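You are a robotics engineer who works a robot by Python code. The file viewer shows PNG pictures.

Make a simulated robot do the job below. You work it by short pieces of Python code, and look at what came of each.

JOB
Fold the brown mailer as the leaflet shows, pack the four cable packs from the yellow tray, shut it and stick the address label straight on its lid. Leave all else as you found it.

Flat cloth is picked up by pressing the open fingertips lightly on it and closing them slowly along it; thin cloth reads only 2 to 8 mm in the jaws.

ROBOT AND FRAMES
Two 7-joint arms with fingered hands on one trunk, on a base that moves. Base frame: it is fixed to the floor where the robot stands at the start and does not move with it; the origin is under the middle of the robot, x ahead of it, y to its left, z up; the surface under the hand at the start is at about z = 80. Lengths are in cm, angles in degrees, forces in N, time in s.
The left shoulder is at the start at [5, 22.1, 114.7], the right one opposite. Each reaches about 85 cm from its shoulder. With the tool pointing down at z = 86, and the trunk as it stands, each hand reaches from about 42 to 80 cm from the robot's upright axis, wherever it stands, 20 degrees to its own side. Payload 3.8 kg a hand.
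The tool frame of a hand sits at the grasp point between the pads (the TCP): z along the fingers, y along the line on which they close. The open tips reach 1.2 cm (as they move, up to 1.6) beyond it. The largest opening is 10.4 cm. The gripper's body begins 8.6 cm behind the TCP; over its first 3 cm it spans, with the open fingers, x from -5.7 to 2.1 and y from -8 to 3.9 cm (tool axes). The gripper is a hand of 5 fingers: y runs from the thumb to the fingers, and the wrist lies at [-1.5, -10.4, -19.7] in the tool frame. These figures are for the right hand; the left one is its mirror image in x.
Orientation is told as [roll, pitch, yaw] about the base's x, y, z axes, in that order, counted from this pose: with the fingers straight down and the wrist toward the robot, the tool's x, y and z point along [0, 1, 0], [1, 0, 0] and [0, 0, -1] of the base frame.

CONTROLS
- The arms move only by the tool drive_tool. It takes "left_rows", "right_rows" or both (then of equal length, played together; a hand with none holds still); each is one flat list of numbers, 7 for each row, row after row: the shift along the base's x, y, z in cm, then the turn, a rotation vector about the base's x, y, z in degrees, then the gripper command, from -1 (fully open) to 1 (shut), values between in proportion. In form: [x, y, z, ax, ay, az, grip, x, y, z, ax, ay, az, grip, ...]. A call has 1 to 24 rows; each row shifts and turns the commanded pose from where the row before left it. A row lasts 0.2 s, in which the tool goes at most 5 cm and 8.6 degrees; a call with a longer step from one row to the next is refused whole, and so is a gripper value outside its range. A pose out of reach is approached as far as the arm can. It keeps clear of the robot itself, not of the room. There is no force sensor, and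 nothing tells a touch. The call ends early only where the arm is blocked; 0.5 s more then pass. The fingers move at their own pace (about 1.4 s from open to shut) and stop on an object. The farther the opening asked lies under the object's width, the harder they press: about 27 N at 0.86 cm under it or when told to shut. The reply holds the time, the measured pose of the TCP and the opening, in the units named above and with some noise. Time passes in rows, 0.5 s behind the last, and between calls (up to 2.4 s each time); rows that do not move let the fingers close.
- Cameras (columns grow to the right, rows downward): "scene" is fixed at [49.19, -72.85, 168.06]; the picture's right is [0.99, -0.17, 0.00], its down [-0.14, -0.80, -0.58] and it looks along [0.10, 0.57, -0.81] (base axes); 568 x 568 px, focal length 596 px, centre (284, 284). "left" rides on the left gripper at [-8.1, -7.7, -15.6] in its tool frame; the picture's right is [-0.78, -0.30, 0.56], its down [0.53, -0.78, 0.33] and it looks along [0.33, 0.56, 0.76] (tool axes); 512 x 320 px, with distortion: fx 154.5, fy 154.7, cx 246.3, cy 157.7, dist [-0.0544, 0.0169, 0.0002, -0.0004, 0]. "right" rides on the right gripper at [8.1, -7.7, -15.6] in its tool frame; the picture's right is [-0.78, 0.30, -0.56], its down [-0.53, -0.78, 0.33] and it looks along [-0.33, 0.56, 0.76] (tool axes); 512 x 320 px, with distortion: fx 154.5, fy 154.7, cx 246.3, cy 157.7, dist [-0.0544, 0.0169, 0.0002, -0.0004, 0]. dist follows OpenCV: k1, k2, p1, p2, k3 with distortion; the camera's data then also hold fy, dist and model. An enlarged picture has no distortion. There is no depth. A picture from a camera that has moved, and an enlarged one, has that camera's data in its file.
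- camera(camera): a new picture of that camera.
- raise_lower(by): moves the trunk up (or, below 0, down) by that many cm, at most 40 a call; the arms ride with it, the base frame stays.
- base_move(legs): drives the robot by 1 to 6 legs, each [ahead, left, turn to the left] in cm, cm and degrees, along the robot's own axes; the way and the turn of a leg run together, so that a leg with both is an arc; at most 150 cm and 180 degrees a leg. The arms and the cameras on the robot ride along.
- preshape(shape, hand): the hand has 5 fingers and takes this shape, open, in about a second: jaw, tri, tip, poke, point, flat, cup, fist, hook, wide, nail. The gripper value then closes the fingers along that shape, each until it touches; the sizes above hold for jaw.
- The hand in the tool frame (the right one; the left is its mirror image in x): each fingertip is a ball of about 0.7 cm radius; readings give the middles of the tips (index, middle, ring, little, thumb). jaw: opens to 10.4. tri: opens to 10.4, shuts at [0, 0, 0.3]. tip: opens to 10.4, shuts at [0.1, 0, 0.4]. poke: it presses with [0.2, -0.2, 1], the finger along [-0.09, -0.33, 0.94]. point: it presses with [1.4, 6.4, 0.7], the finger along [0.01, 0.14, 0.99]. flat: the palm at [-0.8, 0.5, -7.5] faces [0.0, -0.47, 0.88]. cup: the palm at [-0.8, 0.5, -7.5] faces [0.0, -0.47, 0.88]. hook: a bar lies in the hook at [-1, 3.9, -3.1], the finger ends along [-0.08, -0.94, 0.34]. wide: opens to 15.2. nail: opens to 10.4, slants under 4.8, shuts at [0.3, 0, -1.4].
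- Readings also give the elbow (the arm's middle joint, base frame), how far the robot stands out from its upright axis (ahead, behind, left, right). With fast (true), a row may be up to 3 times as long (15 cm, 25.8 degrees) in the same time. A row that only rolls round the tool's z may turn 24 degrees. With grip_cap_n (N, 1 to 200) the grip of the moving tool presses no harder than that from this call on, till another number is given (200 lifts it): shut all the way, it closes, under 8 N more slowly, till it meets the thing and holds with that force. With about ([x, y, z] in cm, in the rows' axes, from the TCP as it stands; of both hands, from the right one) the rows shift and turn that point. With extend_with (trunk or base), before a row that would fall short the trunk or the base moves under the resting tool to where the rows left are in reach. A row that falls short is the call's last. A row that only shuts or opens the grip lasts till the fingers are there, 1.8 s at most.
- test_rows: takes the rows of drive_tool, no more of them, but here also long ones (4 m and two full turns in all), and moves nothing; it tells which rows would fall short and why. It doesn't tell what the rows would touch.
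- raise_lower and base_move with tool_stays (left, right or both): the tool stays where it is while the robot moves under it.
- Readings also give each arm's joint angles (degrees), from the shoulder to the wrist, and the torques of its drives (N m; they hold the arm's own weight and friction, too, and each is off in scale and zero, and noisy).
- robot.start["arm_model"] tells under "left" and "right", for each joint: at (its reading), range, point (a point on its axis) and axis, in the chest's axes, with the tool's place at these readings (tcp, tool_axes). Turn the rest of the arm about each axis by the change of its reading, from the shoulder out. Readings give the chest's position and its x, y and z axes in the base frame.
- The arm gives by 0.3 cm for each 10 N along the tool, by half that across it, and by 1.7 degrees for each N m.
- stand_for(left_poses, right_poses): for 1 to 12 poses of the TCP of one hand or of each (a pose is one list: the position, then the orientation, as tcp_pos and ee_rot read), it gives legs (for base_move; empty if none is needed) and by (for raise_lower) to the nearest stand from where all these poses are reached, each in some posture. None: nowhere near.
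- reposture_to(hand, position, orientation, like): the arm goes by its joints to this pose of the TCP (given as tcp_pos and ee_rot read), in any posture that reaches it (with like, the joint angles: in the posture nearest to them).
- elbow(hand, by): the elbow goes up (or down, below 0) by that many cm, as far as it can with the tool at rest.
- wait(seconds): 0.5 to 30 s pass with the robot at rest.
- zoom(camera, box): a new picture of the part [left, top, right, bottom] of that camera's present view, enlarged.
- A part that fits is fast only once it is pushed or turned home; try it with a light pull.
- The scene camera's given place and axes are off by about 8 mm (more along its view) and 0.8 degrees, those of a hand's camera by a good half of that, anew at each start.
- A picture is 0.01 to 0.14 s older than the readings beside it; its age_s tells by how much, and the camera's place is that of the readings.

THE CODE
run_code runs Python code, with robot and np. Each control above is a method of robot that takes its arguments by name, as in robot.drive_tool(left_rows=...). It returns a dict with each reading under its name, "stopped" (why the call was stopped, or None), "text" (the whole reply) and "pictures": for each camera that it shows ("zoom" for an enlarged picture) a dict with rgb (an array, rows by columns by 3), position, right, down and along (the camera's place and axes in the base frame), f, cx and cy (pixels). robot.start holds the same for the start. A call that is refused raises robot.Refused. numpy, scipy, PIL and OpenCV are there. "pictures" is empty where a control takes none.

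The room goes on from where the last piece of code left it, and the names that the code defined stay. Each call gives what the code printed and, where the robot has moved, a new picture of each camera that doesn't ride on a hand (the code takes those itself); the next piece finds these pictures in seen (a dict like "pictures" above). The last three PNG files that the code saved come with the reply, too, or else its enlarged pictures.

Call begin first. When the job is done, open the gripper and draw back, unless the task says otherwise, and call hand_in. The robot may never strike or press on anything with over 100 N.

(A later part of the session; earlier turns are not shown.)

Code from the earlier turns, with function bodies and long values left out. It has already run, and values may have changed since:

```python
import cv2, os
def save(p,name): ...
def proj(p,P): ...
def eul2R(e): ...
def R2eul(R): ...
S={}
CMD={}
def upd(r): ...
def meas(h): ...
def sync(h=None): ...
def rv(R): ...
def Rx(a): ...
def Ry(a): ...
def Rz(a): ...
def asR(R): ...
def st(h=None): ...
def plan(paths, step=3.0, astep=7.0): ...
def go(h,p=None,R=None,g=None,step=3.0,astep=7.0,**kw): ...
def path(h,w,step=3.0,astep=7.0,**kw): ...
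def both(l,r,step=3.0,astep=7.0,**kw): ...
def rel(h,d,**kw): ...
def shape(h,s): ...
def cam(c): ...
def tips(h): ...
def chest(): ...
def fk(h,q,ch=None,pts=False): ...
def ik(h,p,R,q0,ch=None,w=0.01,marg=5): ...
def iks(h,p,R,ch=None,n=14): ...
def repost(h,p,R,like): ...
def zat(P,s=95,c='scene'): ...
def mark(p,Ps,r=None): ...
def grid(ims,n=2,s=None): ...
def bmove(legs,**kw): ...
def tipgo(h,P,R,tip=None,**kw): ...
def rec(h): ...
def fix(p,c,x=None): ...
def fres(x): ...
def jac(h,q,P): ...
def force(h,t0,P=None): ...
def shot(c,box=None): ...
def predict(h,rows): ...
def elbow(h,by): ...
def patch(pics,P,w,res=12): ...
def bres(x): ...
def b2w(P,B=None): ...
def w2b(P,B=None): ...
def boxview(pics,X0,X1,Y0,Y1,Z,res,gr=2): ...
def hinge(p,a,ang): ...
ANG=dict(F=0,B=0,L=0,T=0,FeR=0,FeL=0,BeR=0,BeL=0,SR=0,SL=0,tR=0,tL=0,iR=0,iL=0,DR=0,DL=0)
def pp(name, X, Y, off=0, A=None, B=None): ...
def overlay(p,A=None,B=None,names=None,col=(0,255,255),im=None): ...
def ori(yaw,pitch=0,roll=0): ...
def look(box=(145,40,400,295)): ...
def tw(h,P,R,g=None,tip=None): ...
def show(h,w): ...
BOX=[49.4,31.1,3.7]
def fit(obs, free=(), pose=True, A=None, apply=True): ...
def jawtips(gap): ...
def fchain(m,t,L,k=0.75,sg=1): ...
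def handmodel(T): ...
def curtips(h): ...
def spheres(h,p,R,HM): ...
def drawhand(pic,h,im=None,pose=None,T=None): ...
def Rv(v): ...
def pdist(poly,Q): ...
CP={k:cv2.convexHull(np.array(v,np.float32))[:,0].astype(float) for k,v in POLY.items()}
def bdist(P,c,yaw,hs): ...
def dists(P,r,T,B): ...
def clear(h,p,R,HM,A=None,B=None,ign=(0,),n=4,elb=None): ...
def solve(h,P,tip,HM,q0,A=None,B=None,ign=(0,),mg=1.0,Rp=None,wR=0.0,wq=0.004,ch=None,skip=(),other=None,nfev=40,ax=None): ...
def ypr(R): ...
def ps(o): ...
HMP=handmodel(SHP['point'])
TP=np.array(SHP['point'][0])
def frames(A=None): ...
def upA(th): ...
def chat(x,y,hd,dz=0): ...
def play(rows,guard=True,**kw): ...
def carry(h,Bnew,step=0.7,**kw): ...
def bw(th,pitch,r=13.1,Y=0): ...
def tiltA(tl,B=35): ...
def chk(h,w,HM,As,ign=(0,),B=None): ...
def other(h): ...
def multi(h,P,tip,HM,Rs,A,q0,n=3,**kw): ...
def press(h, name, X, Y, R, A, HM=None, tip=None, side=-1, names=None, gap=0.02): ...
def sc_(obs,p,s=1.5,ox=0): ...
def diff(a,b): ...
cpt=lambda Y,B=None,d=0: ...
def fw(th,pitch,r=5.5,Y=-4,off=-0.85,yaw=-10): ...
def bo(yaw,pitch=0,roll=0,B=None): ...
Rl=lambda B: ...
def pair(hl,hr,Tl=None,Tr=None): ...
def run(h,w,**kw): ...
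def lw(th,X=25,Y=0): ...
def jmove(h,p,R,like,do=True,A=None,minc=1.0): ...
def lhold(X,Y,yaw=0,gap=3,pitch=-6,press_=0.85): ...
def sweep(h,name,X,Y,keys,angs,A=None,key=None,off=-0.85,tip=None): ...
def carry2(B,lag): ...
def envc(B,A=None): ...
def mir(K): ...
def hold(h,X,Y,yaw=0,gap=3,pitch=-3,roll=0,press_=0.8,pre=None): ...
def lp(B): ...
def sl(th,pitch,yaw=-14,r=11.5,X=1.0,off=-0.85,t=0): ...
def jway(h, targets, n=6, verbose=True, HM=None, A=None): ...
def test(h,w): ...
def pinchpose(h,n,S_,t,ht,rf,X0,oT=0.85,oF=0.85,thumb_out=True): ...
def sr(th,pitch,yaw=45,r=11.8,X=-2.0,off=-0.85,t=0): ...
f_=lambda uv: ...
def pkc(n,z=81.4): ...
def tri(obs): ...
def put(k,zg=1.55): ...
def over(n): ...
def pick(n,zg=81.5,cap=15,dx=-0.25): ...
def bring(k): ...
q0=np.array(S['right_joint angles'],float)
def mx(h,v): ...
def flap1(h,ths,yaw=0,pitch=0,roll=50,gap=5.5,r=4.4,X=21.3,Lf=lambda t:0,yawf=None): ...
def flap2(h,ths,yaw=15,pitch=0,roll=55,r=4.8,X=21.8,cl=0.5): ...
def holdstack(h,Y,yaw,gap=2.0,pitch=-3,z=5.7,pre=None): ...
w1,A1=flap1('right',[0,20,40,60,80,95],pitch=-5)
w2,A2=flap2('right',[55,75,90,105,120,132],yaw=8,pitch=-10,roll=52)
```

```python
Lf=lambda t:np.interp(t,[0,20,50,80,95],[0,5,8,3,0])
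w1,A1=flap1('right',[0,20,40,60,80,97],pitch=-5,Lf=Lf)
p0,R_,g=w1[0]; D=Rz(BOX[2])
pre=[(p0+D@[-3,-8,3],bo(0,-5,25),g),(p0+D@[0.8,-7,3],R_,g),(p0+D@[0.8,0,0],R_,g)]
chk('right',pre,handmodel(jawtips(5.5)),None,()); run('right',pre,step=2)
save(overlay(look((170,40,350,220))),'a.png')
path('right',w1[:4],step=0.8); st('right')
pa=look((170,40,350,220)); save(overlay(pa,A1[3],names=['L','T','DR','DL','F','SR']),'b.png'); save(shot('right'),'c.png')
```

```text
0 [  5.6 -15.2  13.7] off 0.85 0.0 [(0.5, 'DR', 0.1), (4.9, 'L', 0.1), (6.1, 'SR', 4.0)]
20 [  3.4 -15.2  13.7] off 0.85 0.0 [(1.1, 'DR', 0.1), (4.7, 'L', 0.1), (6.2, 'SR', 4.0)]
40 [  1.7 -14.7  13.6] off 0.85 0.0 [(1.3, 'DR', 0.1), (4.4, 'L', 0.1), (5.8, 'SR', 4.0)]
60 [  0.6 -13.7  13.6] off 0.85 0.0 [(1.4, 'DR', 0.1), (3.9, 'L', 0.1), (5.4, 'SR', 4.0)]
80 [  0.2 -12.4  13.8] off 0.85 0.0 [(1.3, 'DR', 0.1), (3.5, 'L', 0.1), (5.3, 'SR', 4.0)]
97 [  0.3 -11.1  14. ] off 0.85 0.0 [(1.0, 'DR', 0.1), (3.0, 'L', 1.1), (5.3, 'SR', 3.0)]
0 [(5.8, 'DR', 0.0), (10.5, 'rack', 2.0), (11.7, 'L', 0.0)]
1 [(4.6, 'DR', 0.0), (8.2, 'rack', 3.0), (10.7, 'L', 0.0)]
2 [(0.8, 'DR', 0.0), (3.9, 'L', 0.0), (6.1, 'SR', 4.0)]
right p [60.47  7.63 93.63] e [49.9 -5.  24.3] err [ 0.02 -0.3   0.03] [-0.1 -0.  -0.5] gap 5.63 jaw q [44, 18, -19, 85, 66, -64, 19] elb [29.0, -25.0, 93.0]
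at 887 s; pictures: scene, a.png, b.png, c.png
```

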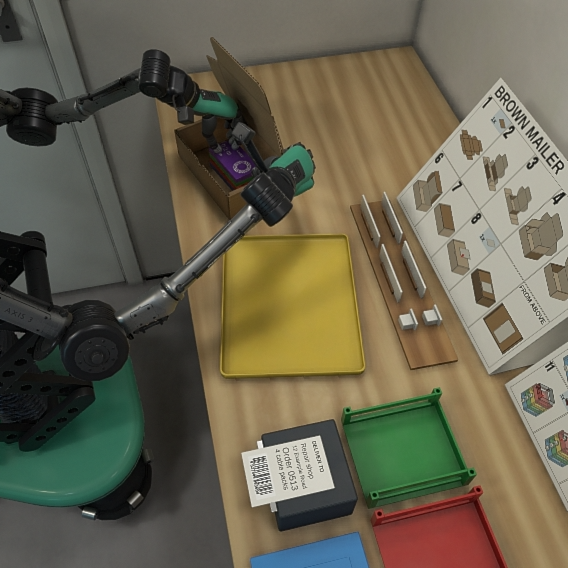

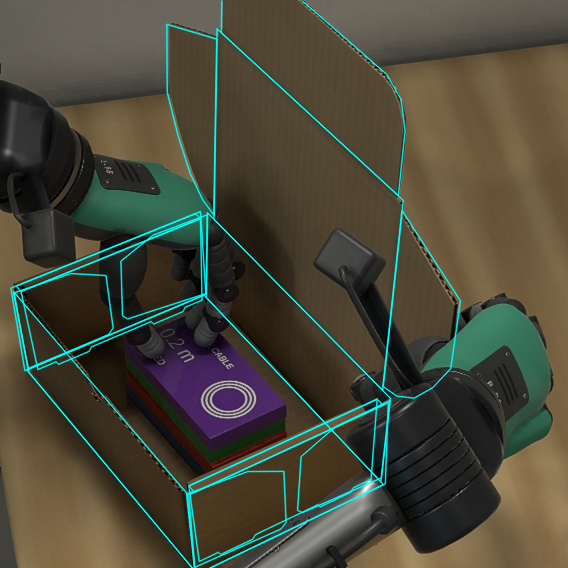

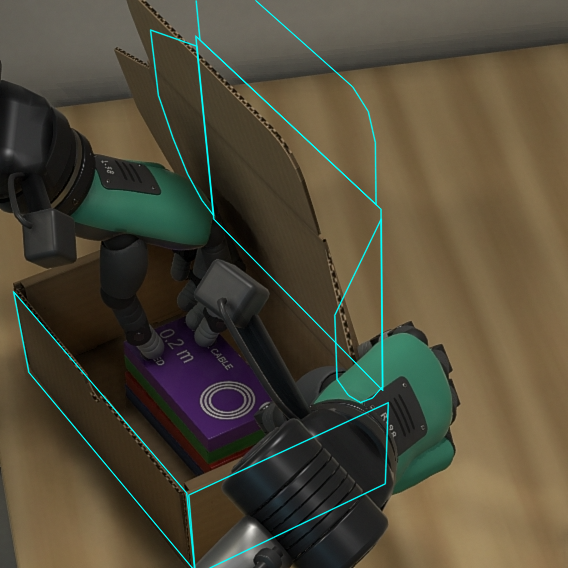

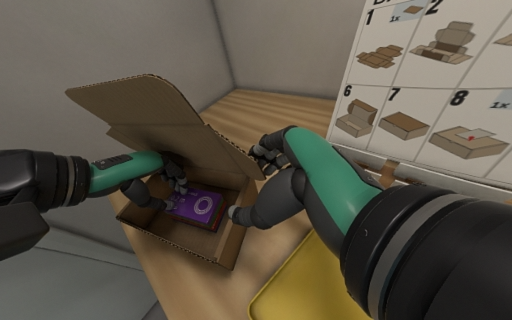

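```python
pz=shot('right',(150,80,350,280))
save(cv2.resize(pz['rgb'],None,fx=1.7,fy=1.7,interpolation=cv2.INTER_CUBIC),'a.png')
fit([(pa,'L',28.3,-10.15,323,238),(pa,'DL',25.4,16.3,117,50),(pa,'DR',25.4,-16.3,357,360)],free=('L','DR'),pose=False,apply=False)
print(w2b(tips('right')).round(1).tolist())
for L_ in [20,24,28]: print(L_,clear('left',*meas('left'),handmodel(curtips('left')),{'L':L_},None,(),2))
```

```text
fit [54.15 20.15 24.8 ] {'L': np.float64(21.1), 'DR': np.float64(26.0)} res [ 0.24  0.13 -0.35  0.05 -0.08 -0.3 ]
[[3.9, -13.3, 14.1], [4.0, -14.4, 12.9], [4.2, -15.8, 11.9], [4.3, -17.8, 11.5], [-3.0, -13.7, 13.1]]
20 [(1.4, 'L', 5.0), (2.6, 'F', 4.1)]
24 [(0.7, 'L', 5.0), (2.6, 'F', 4.1)]
28 [(0.1, 'L', 5.0), (2.4, 'DL', 5.0)]
at 887 s; pictures: a.png
```

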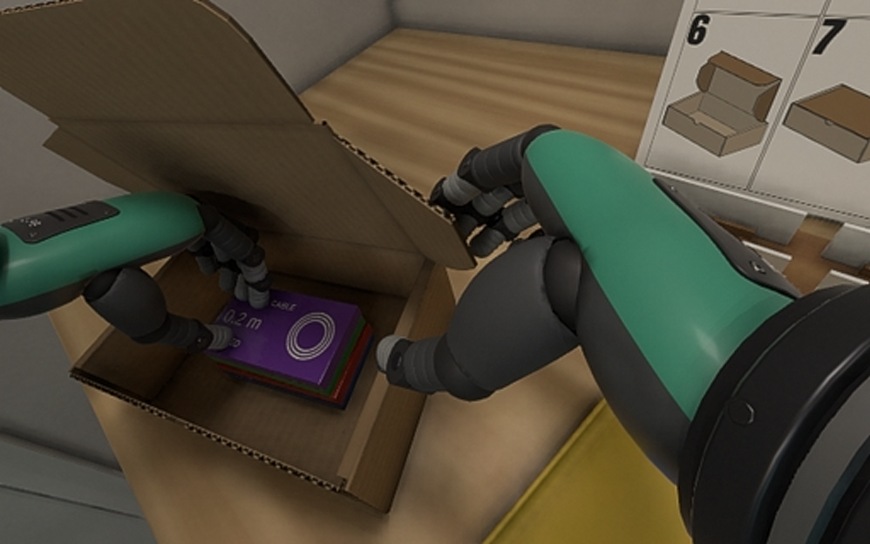

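```python
Lf=lambda t:np.interp(t,[20,35,50,65,80,97],[17,23,23,18,11,4])
w1,A1=flap1('right',[20,35,50,65,80,97],pitch=-5,Lf=Lf,r=5.0,X=21.3)
print([pair(meas('left'),x[:2],None,jawtips(5.5)) for x in w1])
path('right',w1[:4],step=0.7); st('right')
pa=look((170,40,350,220)); save(overlay(pa,A1[3],names=['L','T','DR','DL','F','SR']),'b.png'); pz=shot('right',(150,80,350,280)); save(overlay(pz,A1[3],names=['L','T','DR']),'c.png')
```

```text
20 [  1.8 -15.8  13.4] off 0.85 0.0 [(1.3, 'DR', 0.1), (5.3, 'L', 0.1), (6.2, 'SR', 4.0)]
35 [ -0.1 -15.4  12.7] off 0.85 0.0 [(1.6, 'DR', 0.1), (5.0, 'L', 0.1), (5.4, 'SR', 4.0)]
50 [ -1.1 -14.7  12.3] off 0.85 0.0 [(1.6, 'DR', 0.1), (4.6, 'L', 0.1), (4.7, 'SR', 4.0)]
65 [ -1.5 -13.7  12.5] off 0.85 0.0 [(1.5, 'DR', 0.1), (4.2, 'L', 0.1), (4.4, 'SR', 4.0)]
80 [ -1.3 -12.5  13.1] off 0.85 0.0 [(1.3, 'DR', 0.1), (3.9, 'L', 0.1), (4.6, 'SR', 4.0)]
97 [ -0.8 -11.   13.7] off 0.85 0.0 [(1.0, 'DR', 0.1), (3.5, 'L', 1.1), (5.0, 'SR', 3.0)]
[(np.float64(13.7), np.float64(7.0), np.float64(4.1)), (np.float64(13.0), np.float64(7.0), np.float64(4.1)), (np.float64(12.4), np.float64(7.0), np.float64(4.1)), (np.float64(11.4), np.float64(7.0), np.float64(4.1)), (np.float64(10.3), np.float64(7.0), np.float64(4.1)), (np.float64(9.1), np.float64(7.0), np.float64(4.1))]
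right p [58.44  6.93 92.53] e [49.9 -4.9 24.5] err [-0.1  -0.17  0.  ] [-0.1  0.  -0.3] gap 5.59 jaw q [40, 20, -18, 91, 66, -64, 20] elb [27.0, -26.0, 92.0]
at 890 s; pictures: scene, b.png, c.png
```

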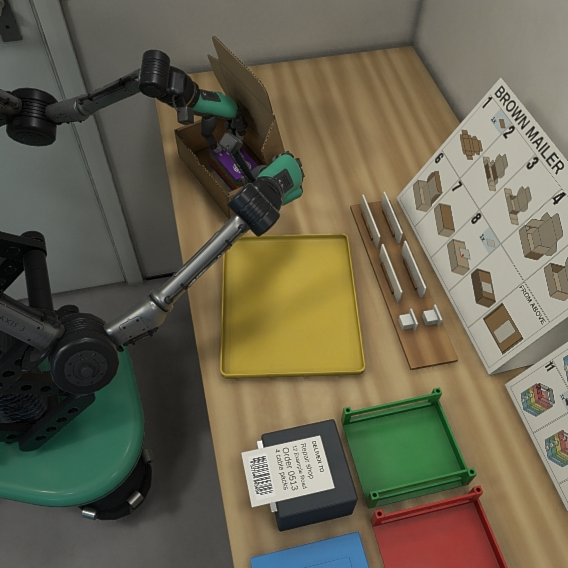

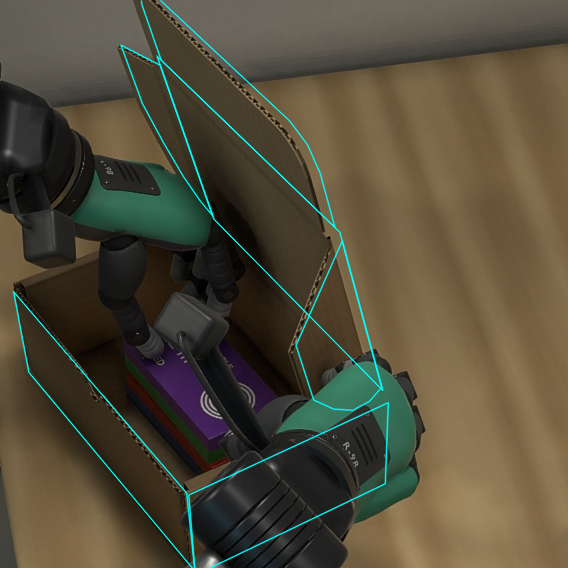

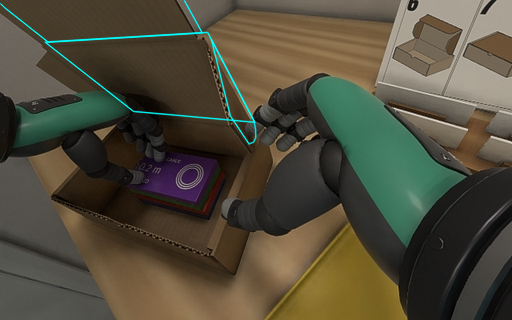

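```python
Lf=lambda t:np.interp(t,[65,80,97,105],[18,13,8,6])
w1,A1=flap1('right',[80,97,105],pitch=-5,Lf=Lf,r=4.8,X=21.3)
path('right',w1,step=0.6); st('right')
pa=look((170,40,350,220)); save(overlay(pa,A1[-1],names=['L','T','DR','DL','F','SR']),'b.png'); pz=shot('right',(150,80,350,280)); save(overlay(pz,A1[-1],names=['L','T','DR']),'c.png')
```

```text
80 [ -1.4 -12.5  12.9] off 0.85 0.0 [(1.3, 'DR', 0.1), (3.7, 'L', 0.1), (4.4, 'SR', 4.0)]
97 [ -1.1 -11.1  13.4] off 0.85 0.0 [(1.0, 'DR', 0.1), (3.3, 'L', 0.1), (4.7, 'SR', 3.0)]
105 [ -0.8 -10.4  13.6] off 0.85 0.0 [(0.9, 'DR', 0.1), (3.0, 'L', 1.1), (4.5, 'SR', 3.0)]
right p [57.79 10.52 93.75] e [49.8 -4.9 24.7] err [0.04 0.14 0.18] [-0.2  0.  -0.1] gap 5.48 jaw q [42, 18, -22, 91, 63, -63, 24] elb [28.0, -25.0, 92.0]
at 892 s; pictures: scene, b.png, c.png
```

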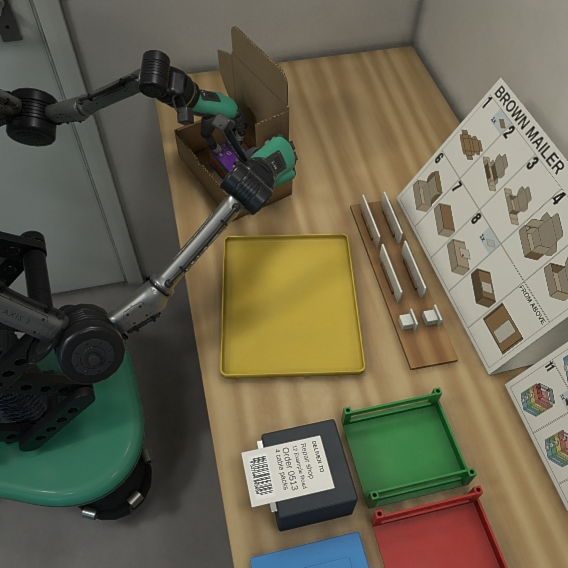

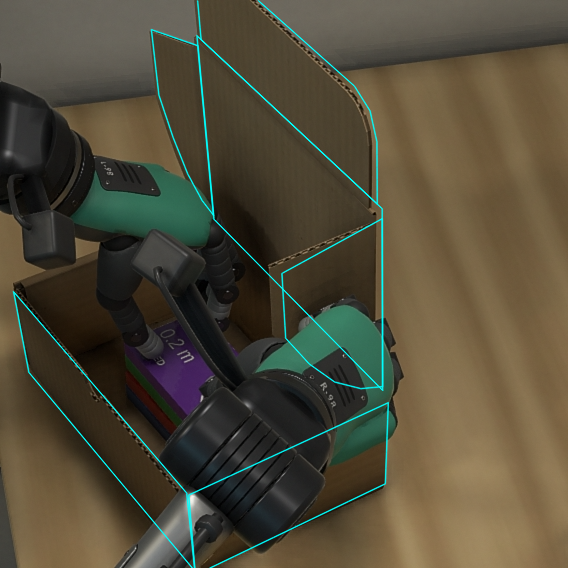

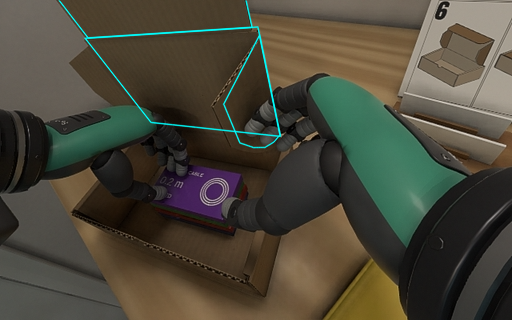

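```python
def up(p,s=1.7): return cv2.resize(p['rgb'] if isinstance(p,dict) else p,None,fx=s,fy=s,interpolation=cv2.INTER_CUBIC)
fit([(pa,'L',28.3,-10.15,374,207),(pa,'DL',25.4,16.3,153,29),(pa,'DR',25.4,-16.3,270,266),(pz,'DR',25.4,-16.3,212,102),(pz,'L',28.3,-10.15,255,31)],free=('L','DR'),pose=False,apply=False)
Lf=lambda t:np.interp(t,[105,115,125,132],[6,2,-3,-7])
w1,A1=flap1('right',[115,123],pitch=-5,Lf=Lf,r=4.6,X=21.0)
print([pair(meas('left'),x[:2],None,jawtips(5.5)) for x in w1])
path('right',w1,step=0.5); st('right')
pa=look((170,40,350,220)); save(overlay(pa,A1[-1],names=['L','T','DR','DL','F','SR']),'b.png'); pz=shot('right',(150,80,350,280)); save(up(overlay(pz,A1[-1],names=['L','T','DR'])),'c.png')
```

```text
fit [54.15 20.15 24.8 ] {'L': np.float64(7.2), 'DR': np.float64(114.3)} res [ 0.12  0.22 -0.42  0.13  0.24 -0.12  0.06  0.05  0.08 -0.15]
115 [-0.  -9.6 13.6] off 0.85 0.0 [(0.7, 'DR', 0.1), (2.4, 'L', 1.1), (4.1, 'SR', 3.0)]
123 [ 0.7 -9.  13.9] off 0.85 0.0 [(0.6, 'DR', 0.1), (2.0, 'L', 1.1), (4.1, 'SR', 3.0)]
[(np.float64(7.7), np.float64(5.0), np.float64(0.0)), (np.float64(7.2), np.float64(5.0), np.float64(0.0))]
right p [58.52 12.44 93.96] e [49.9 -4.8 24.7] err [-0.02  0.19  0.11] [-0.2  0.1 -0.1] gap 5.49 jaw q [45, 15, -24, 88, 62, -62, 25] elb [29.0, -23.0, 93.0]
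at 894 s; pictures: scene, b.png, c.png
```

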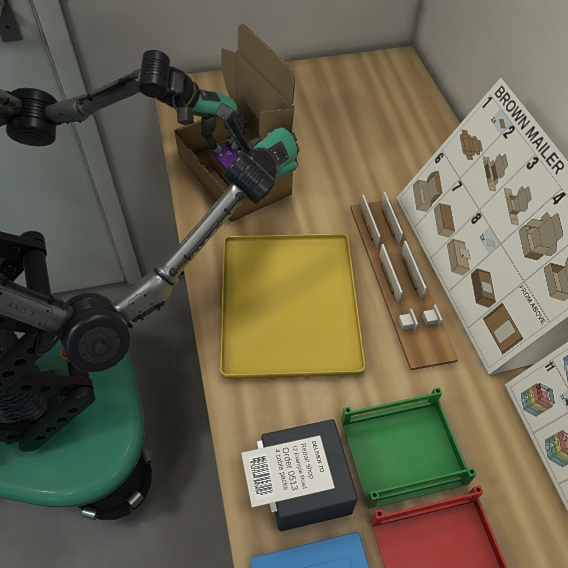

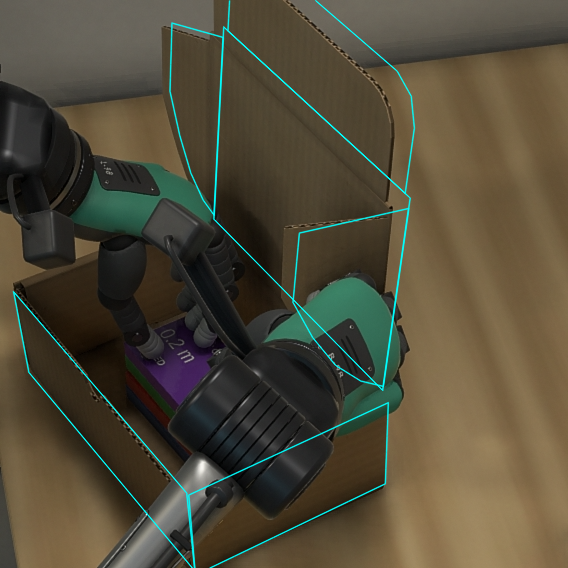

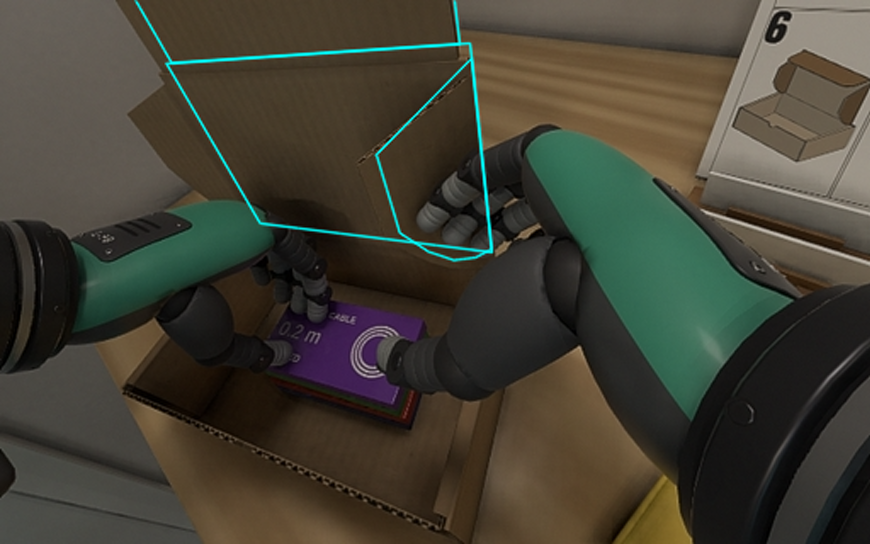

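```python
fit([(pa,'L',28.3,-10.15,392,203),(pa,'DL',25.4,16.3,163,27),(pa,'DR',25.4,-16.3,285,229)]+sc_([('DR',25.4,-16.3,359,161),('L',28.3,-10.15,465,57)],pz,1.7),free=('L','DR'),pose=False,apply=False)
R_=CMD['right'][1]
path('right',[(b2w([-0.3,-11,13.8]),R_),(b2w([-0.3,-14,14]),R_),(b2w([-1,-17,14.5]),R_)],step=0.8)
pa=look((170,20,370,220)); A_={'DR':88,'L':2}; save(up(overlay(pa,A_,names=['L','T','DR','DL','F','SR']),1.5),'b.png'); pz=shot('right',(130,70,330,270)); save(up(overlay(pz,A_,names=['L','T','DR','tR'])),'c.png')
```

```text
fit [54.15 20.15 24.8 ] {'L': np.float64(2.4), 'DR': np.float64(133.4)} res [ 0.05  0.03 -0.28 -0.05  0.2   0.04  0.01  0.02 -0.08 -0.15]
at 896 s; pictures: scene, b.png, c.png
```

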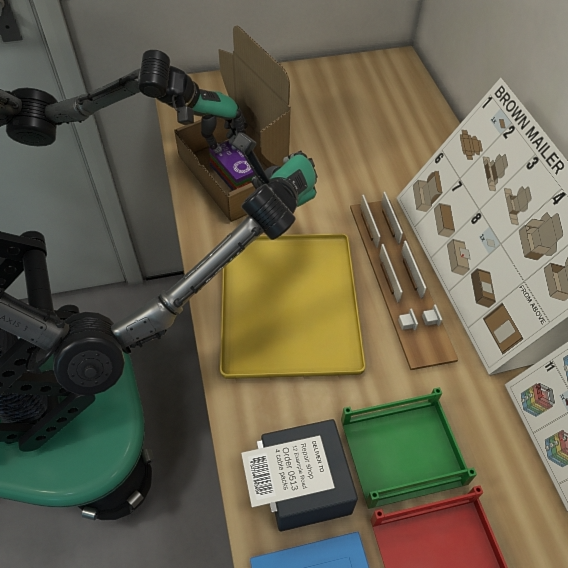

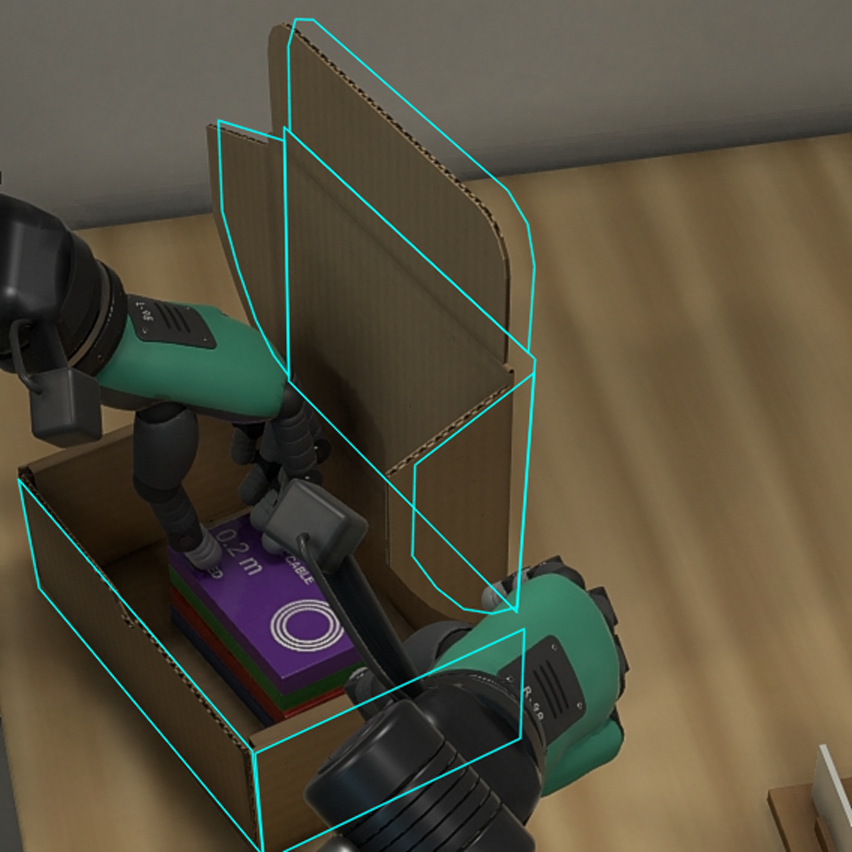

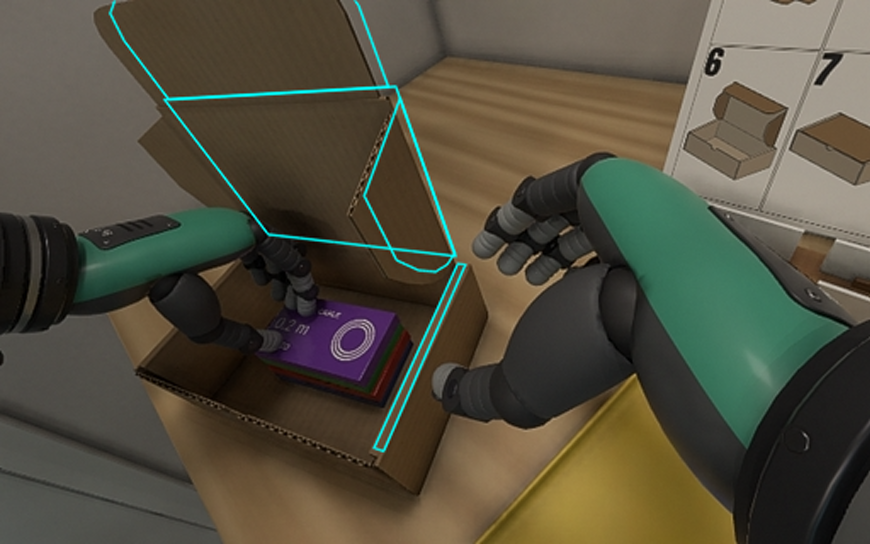

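```python
fit(sc_([('L',28.3,-10.15,512,366),('DL',25.4,16.3,208,126),('DR',25.4,-16.3,388,475)],pa,1.5)+sc_([('DR',25.4,-16.3,349,215),('L',28.3,-10.15,393,94),('DL',25.4,16.3,139,141)],pz,1.7),free=('L','DR'),pose=False,apply=True)
# left out
w=[(b2w([0,2.3,8]),bo(-10,-3)),(b2w([-2.5,2.5,14]),bo(-10,-3)),(b2w([-5,12,16]),bo(-5,-5,-10),1-5.5/5.2),(b2w([-3,19,17]),bo(0,-5,-30))]
chk('left',w,handmodel(jawtips(5.5)),None,()); show('left',w); run('left',w,step=2); st('left')
R_=CMD['right'][1]
pre=[(b2w([-5,-17,16]),bo(0,-5,30),1-2/5.2),(b2w([-6,-9,15]),bo(5,-3,0)),(b2w([-3,-1,14]),bo(5,-3,0))]
chk('right',pre,handmodel(jawtips(5.5)),None,())
print(clear('right',b2w([0,-0.5,6.4]),bo(5,-3),handmodel(jawtips(2)),None,None,()),clear('right',b2w([-1.5,-0.5,13]),bo(5,-3),handmodel(jawtips(2)),None,None,()))
```

```text
fit [54.15 20.15 24.8 ] {'L': np.float64(5.8), 'DR': np.float64(92.8)} res [ 0.11  0.04 -0.24 -0.03  0.18 -0.19  0.07 -0.25 -0.32  0.08 -0.41 -0.11]
0 [(1.2, 'L', 1.2), (2.0, 'F', 4.1), (2.6, 'B', 1.1)]
1 [(3.5, 'L', 1.2), (4.2, 'T', 3.2), (5.3, 'DL', 3.2)]
2 [(6.1, 'DL', 1.2), (6.7, 'L', 1.2), (6.9, 'T', 1.2)]
3 [(5.8, 'DL', 0.1), (9.8, 'L', 0.1), (10.3, 'wall', 6.0)]
1 0.0 elb [16. 32. 91.] wr [ 41.  20. 110.] [ 39.  15. -26. 111.   7. -98.  33.]
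3 0.0 elb [14. 34. 90.] wr [ 35.  25. 114.] [  34.   18.  -17.  124.   12. -103.   33.]
5 0.0 elb [ 9. 34. 88.] wr [ 30.  36. 114.] [ 23.  17.   8. 131.  27. -99.  27.]
6 0.0 elb [ 8. 33. 88.] wr [ 28.  41. 112.] [ 21.  14.  20. 128.  36. -96.  24.]
left p [43.34 36.03 97.14] e [-30.1  -5.4  24.8] err [-0.12 -0.11  0.14] [ 0.1 -0.4 -0. ] gap 5.4 jaw q [20, 17, 20, 129, 38, -95, 27] elb [7.0, 34.0, 88.0]
0 [(6.2, 'DR', 0.0), (9.1, 'SR', 4.0), (9.2, 'tR', 4.0)]
1 [(1.2, 'DR', 1.1), (6.7, 'iR', 1.0), (6.7, 'tR', 1.0)]
2 [(3.8, 'DR', 3.1), (4.1, 'L', 1.2), (4.8, 'T', 1.2)]
[(2.3, 'L', 1.2), (2.6, 'F', 4.1), (3.2, 'B', 1.1), (3.4, 'DR', 5.0)] [(3.6, 'L', 1.2), (4.0, 'DR', 3.2), (4.6, 'T', 2.2), (5.9, 'F', 4.0)]
at 900 s; pictures: scene
```

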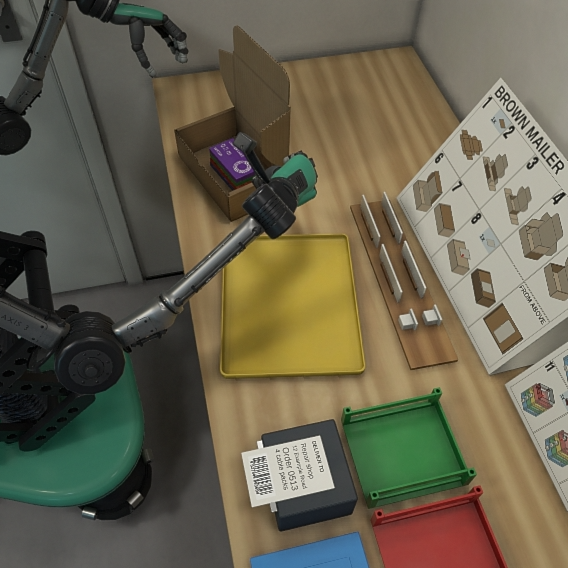

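```python
pre=[(b2w([-7,-17,16]),bo(0,-5,30),1-2/5.2),(b2w([-8,-9,15]),bo(5,-3,0)),(b2w([-4,-1,14]),bo(5,-3,0))]
tR=holdstack('right',-0.8,5,pre=pre,z=5.7)
L0=ANG['L']
Lf=lambda t:np.interp(t,[0,20,35,50,65,80,97,105,115,123],[6,19,24,24,20,14,9,7,4,2])-L0
w1,A1=flap1('left',[0,20,35,50,65,80,97,105,115,123],pitch=-5,Lf=Lf,r=4.9,X=21.2)
print([pair(x[:2],meas('right'),jawtips(5.5),None) for x in w1])
p0,R_,g=w1[0]; D=Rz(BOX[2])
pre=[(p0+D@[-3,6,3],bo(0,-5,-40),g),(p0+D@[0.8,5,3],bo(0,-5,-42),g),(p0+D@[0.8,0,0],R_,g)]
chk('left',pre,handmodel(jawtips(5.5)),None,()); show('left',pre+w1); print(test('left',pre+w1)[:100])
print([clear('right',*meas('right'),handmodel(curtips('right')),{'L':l},None,(),2) for l in (20,25)])
```

```text
0 [(8.0, 'DR', 0.1), (9.3, 'SR', 4.0), (9.3, 'tR', 0.0)]
1 [(3.9, 'DR', 1.2), (6.6, 'iR', 1.0), (6.6, 'tR', 1.0)]
2 [(4.0, 'DR', 3.2), (5.8, 'F', 4.0), (6.1, 'L', 1.2)]
3 [(3.6, 'L', 1.2), (3.8, 'DR', 3.2), (4.6, 'T', 2.2)]
4 [(2.3, 'L', 1.2), (2.8, 'F', 4.1), (3.1, 'DR', 5.0)]
right p [54.3  19.62 86.5 ] e [ 0.1 -3.2 29.8] err [-0.19  0.2   0.8 ] [ 0.2 -0.1  0. ] gap 1.99 jaw q [59, 6, -57, 85, 21, -77, 39] elb [32.0, -17.0, 97.0]
[[1.62, 0.2, 6.19], [1.66, -1.51, 6.25], [-1.8, -0.69, 6.09]] [-1.2 -1.   9.8]
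0 [ 4.9 15.7 13.7] off 0.85 0.0 [(0.7, 'DL', 0.1), (5.4, 'L', 0.1), (5.7, 'wall', 6.0)]
20 [ 1.6 15.7 13.2] off 0.85 0.0 [(1.3, 'DL', 0.1), (5.2, 'L', 0.1), (6.0, 'SL', 4.0)]
35 [-0.1 15.3 12.5] off 0.85 0.0 [(1.6, 'DL', 0.1), (4.9, 'L', 0.1), (5.2, 'SL', 4.0)]
50 [-1.1 14.6 12.1] off 0.85 0.0 [(1.6, 'DL', 0.1), (4.5, 'L', 0.1), (4.5, 'SL', 4.0)]
65 [-1.6 13.6 12.3] off 0.85 0.0 [(1.5, 'DL', 0.1), (4.1, 'L', 0.1), (4.1, 'SL', 4.0)]
80 [-1.5 12.5 12.7] off 0.85 0.0 [(1.3, 'DL', 0.1), (3.7, 'L', 0.1), (4.2, 'SL', 4.0)]
97 [-1.3 11.  13.2] off 0.85 0.0 [(1.0, 'DL', 0.1), (3.4, 'L', 0.1), (4.6, 'SL', 3.0)]
105 [-1.  10.4 13.4] off 0.85 0.0 [(0.9, 'DL', 0.1), (3.1, 'L', 1.1), (4.3, 'SL', 3.0)]
115 [-0.5  9.5 13.6] off 0.85 0.0 [(0.7, 'DL', 0.1), (2.6, 'L', 1.1), (4.1, 'SL', 3.0)]
123 [-0.1  8.8 13.8] off 0.85 0.0 [(0.5, 'DL', 0.1), (2.3, 'L', 1.1), (4.0, 'SL', 3.0)]
[(np.float64(12.7), np.float64(4.0), np.float64(5.0)), (np.float64(11.4), np.float64(4.1), np.float64(7.0)), (np.float64(10.9), np.float64(4.1), np.float64(7.0)), (np.float64(10.3), np.float64(4.1), np.float64(7.0)), (np.float64(9.4), np.float64(4.2), np.float64(7.0)), (np.float64(8.2), np.float64(4.2), np.float64(7.0)), (np.float64(6.9), np.float64(4.2), np.float64(7.0)), (np.float64(6.4), np.float64(4.2), np.float64(7.0)), (np.float64(5.8), np.float64(4.2), np.float64(7.0)), (np.float64(5.5), np.float64(0.0), np.float64(5.0))]
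0 [(3.4, 'wall', 6.0), (4.3, 'DL', 0.0), (10.2, 'L', 0.0)]
1 [(2.5, 'wall', 6.0), (3.3, 'DL', 0.0), (9.2, 'L', 0.0)]
2 [(0.8, 'DL', 0.0), (4.3, 'L', 0.0), (5.4, 'wall', 6.0)]
1 0.0 elb [12. 35. 90.] wr [ 34.  49. 109.] [ 31.  17.  23. 105.  46. -86.  19.]
3 0.0 elb [11. 31. 88.] wr [ 35.  46. 104.] [ 26.   9.  22. 105.  47. -79.  18.]
5 0.0 elb [ 7. 28. 86.] wr [ 31.  44. 103.] [ 17.   6.  24. 116.  47. -80.  19.]
7 0.0 elb [ 6. 27. 86.] wr [ 30.  42. 103.] [ 14.   4.  22. 120.  45. -79.  20.]
9 0.0 elb [ 7. 26. 86.] wr [ 31.  39. 104.] [ 16.   2.  18. 120.  41. -79.  23.]
11 0.0 elb [ 8. 26. 86.] wr [ 33.  38. 104.] [ 18.   1.  16. 119.  39. -79.  24.]
12 0.0 elb [ 9. 26. 86.] wr [ 33.  38. 104.] [ 19.   1.  15. 118.  38. -78.  25.]
every row is in reach
left fingertips at the last pose, as now bent (base frame): [[53.6, 28.9, 94.3
[[(1.5, 'L', 5.0), (2.6, 'F', 4.1)], [(0.7, 'L', 5.0), (2.6, 'F', 4.1)]]
at 906 s; pictures: scene
```

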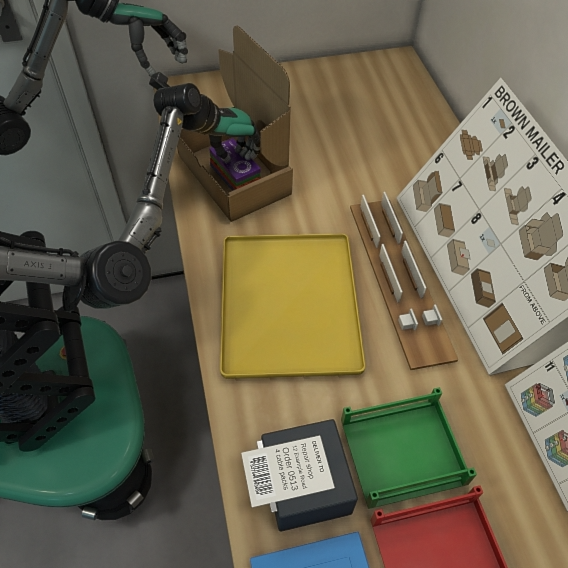

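```python
HM=handmodel(jawtips(5.5))
pre=[(p0+D@[-4,4,7],bo(0,-5,-28),g),(p0+D@[-1.5,4,7],bo(0,-5,-28),g),(p0+D@[0.8,3.5,6.5],bo(0,-5,-30),g),(p0+D@[0.8,1.5,3],bo(0,-5,-40),g),(p0+D@[0.8,0,0],R_,g)]
chk('left',pre,HM,None,()); show('left',pre)
assert min(clear('left',x[0],x[1],HM,None,None,(),1)[0][0] for x in pre)>0.5
run('left',pre,step=1.5); st('left')
save(overlay(look((130,0,330,200)),names=['L','T','DR','DL','F','SR']),'a.png')
path('left',w1[:5],step=0.7); st('left')
pa=look((130,0,330,200)); save(overlay(pa,A1[4],names=['L','T','DR','DL','F','SR']),'b.png'); pz=shot('right'); save(up(overlay(pz,A1[4],names=['L','T','DL'])),'c.png')
```

```text
0 [(4.0, 'DL', 0.0), (8.5, 'L', 0.0), (8.8, 'wall', 6.0)]
1 [(2.9, 'DL', 0.0), (7.8, 'wall', 6.0), (8.0, 'L', 0.0)]
2 [(2.7, 'DL', 0.0), (6.9, 'wall', 6.0), (7.7, 'L', 0.0)]
3 [(0.9, 'DL', 0.0), (5.8, 'L', 0.0), (6.2, 'wall', 6.0)]
4 [(0.8, 'DL', 0.0), (4.3, 'L', 0.0), (5.4, 'wall', 6.0)]
1 0.0 elb [13. 37. 92.] wr [ 34.  44. 116.] [ 35.  22.  14. 114.  37. -96.  26.]
3 0.0 elb [13. 34. 90.] wr [ 36.  46. 110.] [ 31.  15.  18. 107.  41. -85.  22.]
4 0.0 elb [11. 31. 88.] wr [ 36.  47. 104.] [ 27.   9.  22. 104.  47. -79.  18.]
left p [52.39 36.74 93.69] e [-50.   -4.8  25.2] err [-0.32 -0.04  0.04] [-0.1  0.2  0.4] gap 5.4 jaw q [26, 12, 20, 105, 48, -77, 20] elb [11.0, 32.0, 88.0]
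left p [46.94 31.84 92.22] e [-49.9  -5.2  25.1] err [-0.06 -0.04 -0.03] [ 0.2 -0.1  0.3] gap 5.52 jaw q [10, 14, 17, 120, 50, -72, 27] elb [3.0, 31.0, 86.0]
at 913 s; pictures: scene, a.png, b.png, c.png
```

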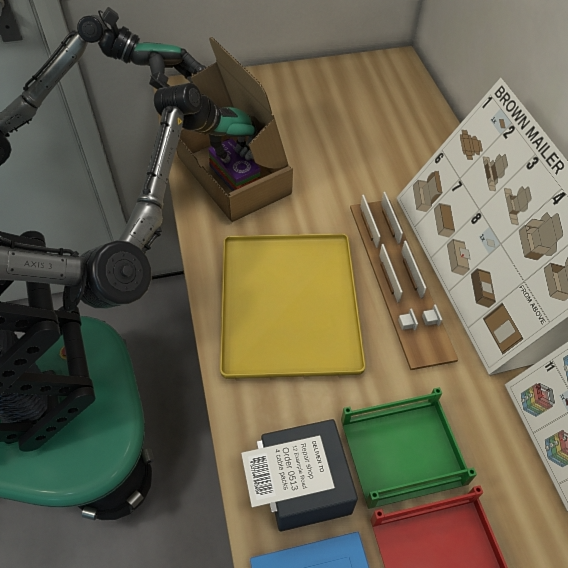

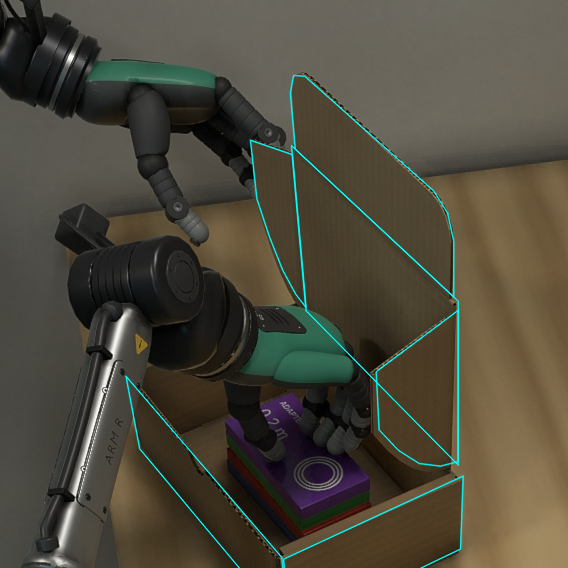

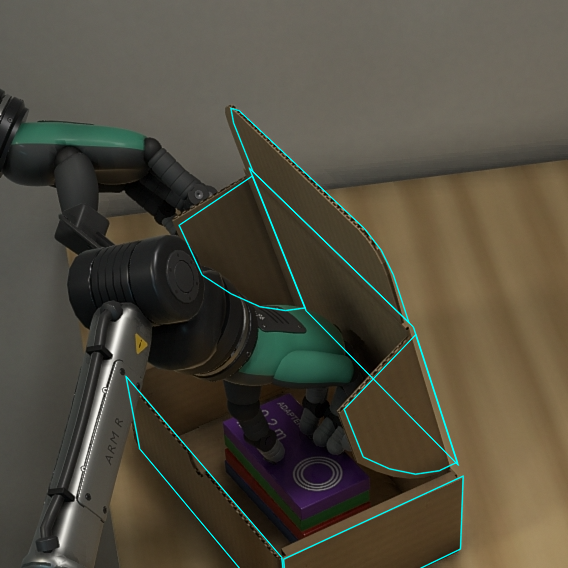

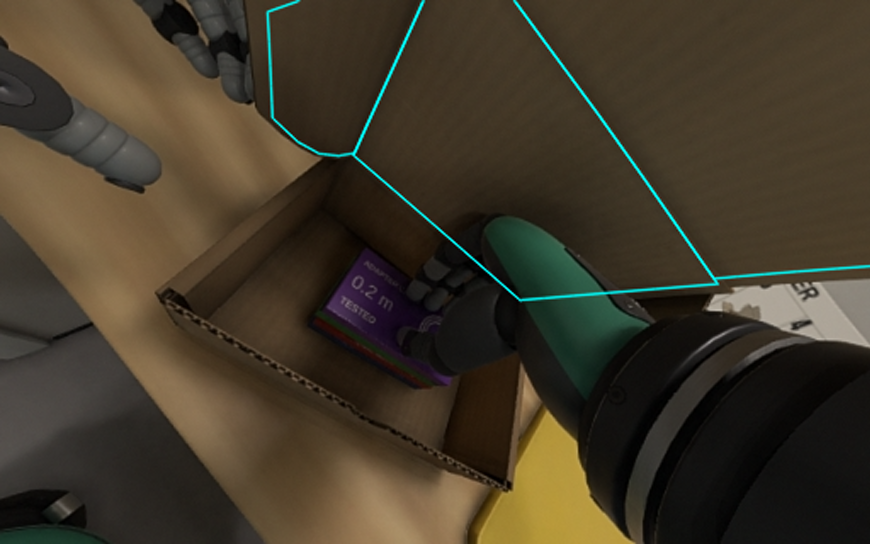

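```python
path('left',w1[5:9],step=0.6); st('left')
pa=look((150,0,350,200)); save(up(overlay(pa,A1[8],names=['L','T','DR','DL']),1.5),'b.png'); pz=shot('right'); save(up(overlay(pz,A1[8],names=['L','T','DL'])),'c.png')
```

```text
left p [49.73 28.58 93.71] e [-49.9  -5.1  25.1] err [0.05 0.03 0.07] [ 0.1 -0.   0.3] gap 5.53 jaw q [15, 12, 11, 120, 44, -72, 33] elb [6.0, 31.0, 87.0]
at 916 s; pictures: scene, b.png, c.png
```

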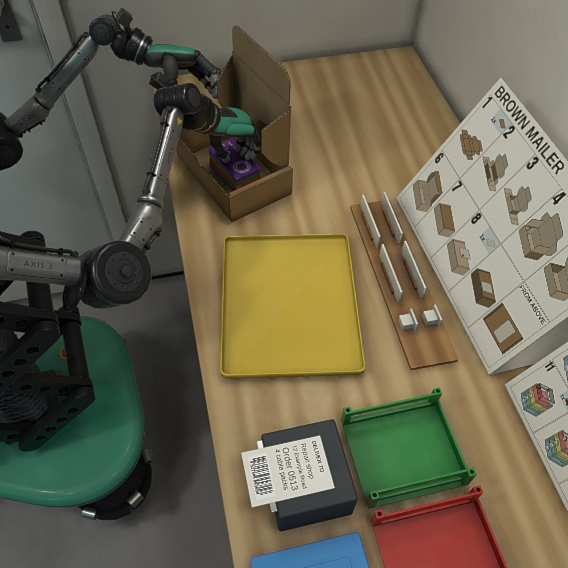

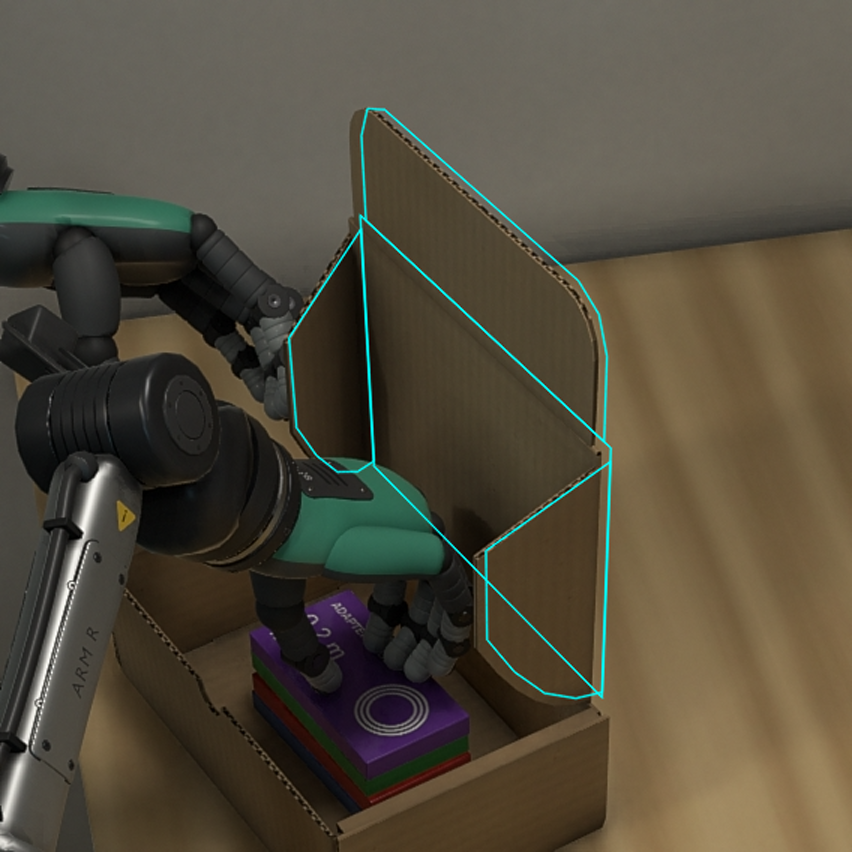

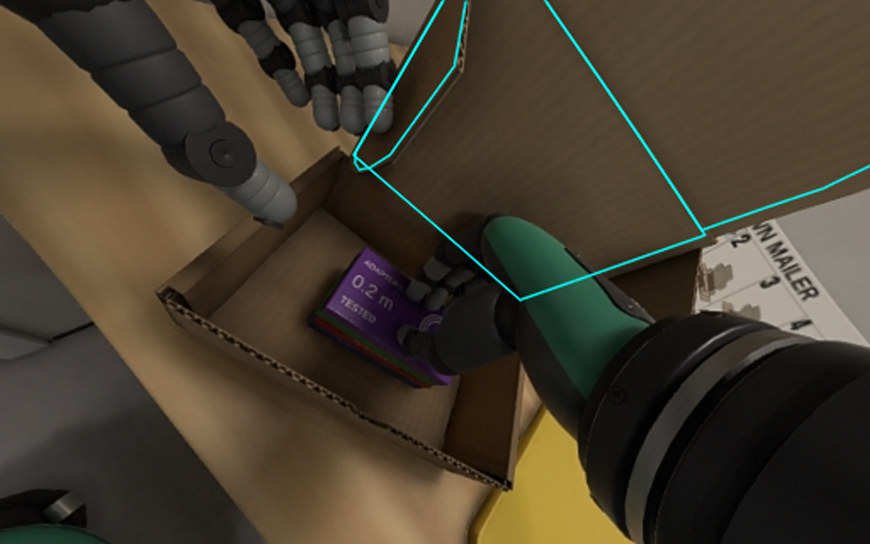

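```python
R_=CMD['left'][1]
go('left',b2w([0.7,8.8,13.9]),R_,step=0.4); st('left')
pa=look((150,0,350,200)); pz=shot('right'); A_={'DL':131,'L':3}; save(up(overlay(pa,A_,names=['L','T','DR','DL']),1.5),'a.png'); save(up(overlay(pz,A_,names=['L','T','DL'])),'b.png')
path('left',[(b2w([-0.3,11,13.8]),R_),(b2w([-0.3,14,14]),R_),(b2w([-1,16,14.5]),R_)],step=0.8)
pa=look((150,0,350,200)); pz=shot('right'); A_={'DL':90,'L':6}
save(np.hstack([cv2.resize(overlay(pa,A_,names=['L','T','DR','DL']),(544,544)),up(overlay(pz,A_,names=['L','T','DL']))]),'c.png')
```

```text
left p [50.87 28.47 93.83] e [-49.8  -5.1  24.9] err [-0.22  0.04 -0.07] [ 0.2 -0.   0.1] gap 5.53 jaw q [17, 12, 10, 117, 43, -72, 33] elb [7.0, 31.0, 87.0]
at 919 s; pictures: scene, a.png, b.png, c.png
```

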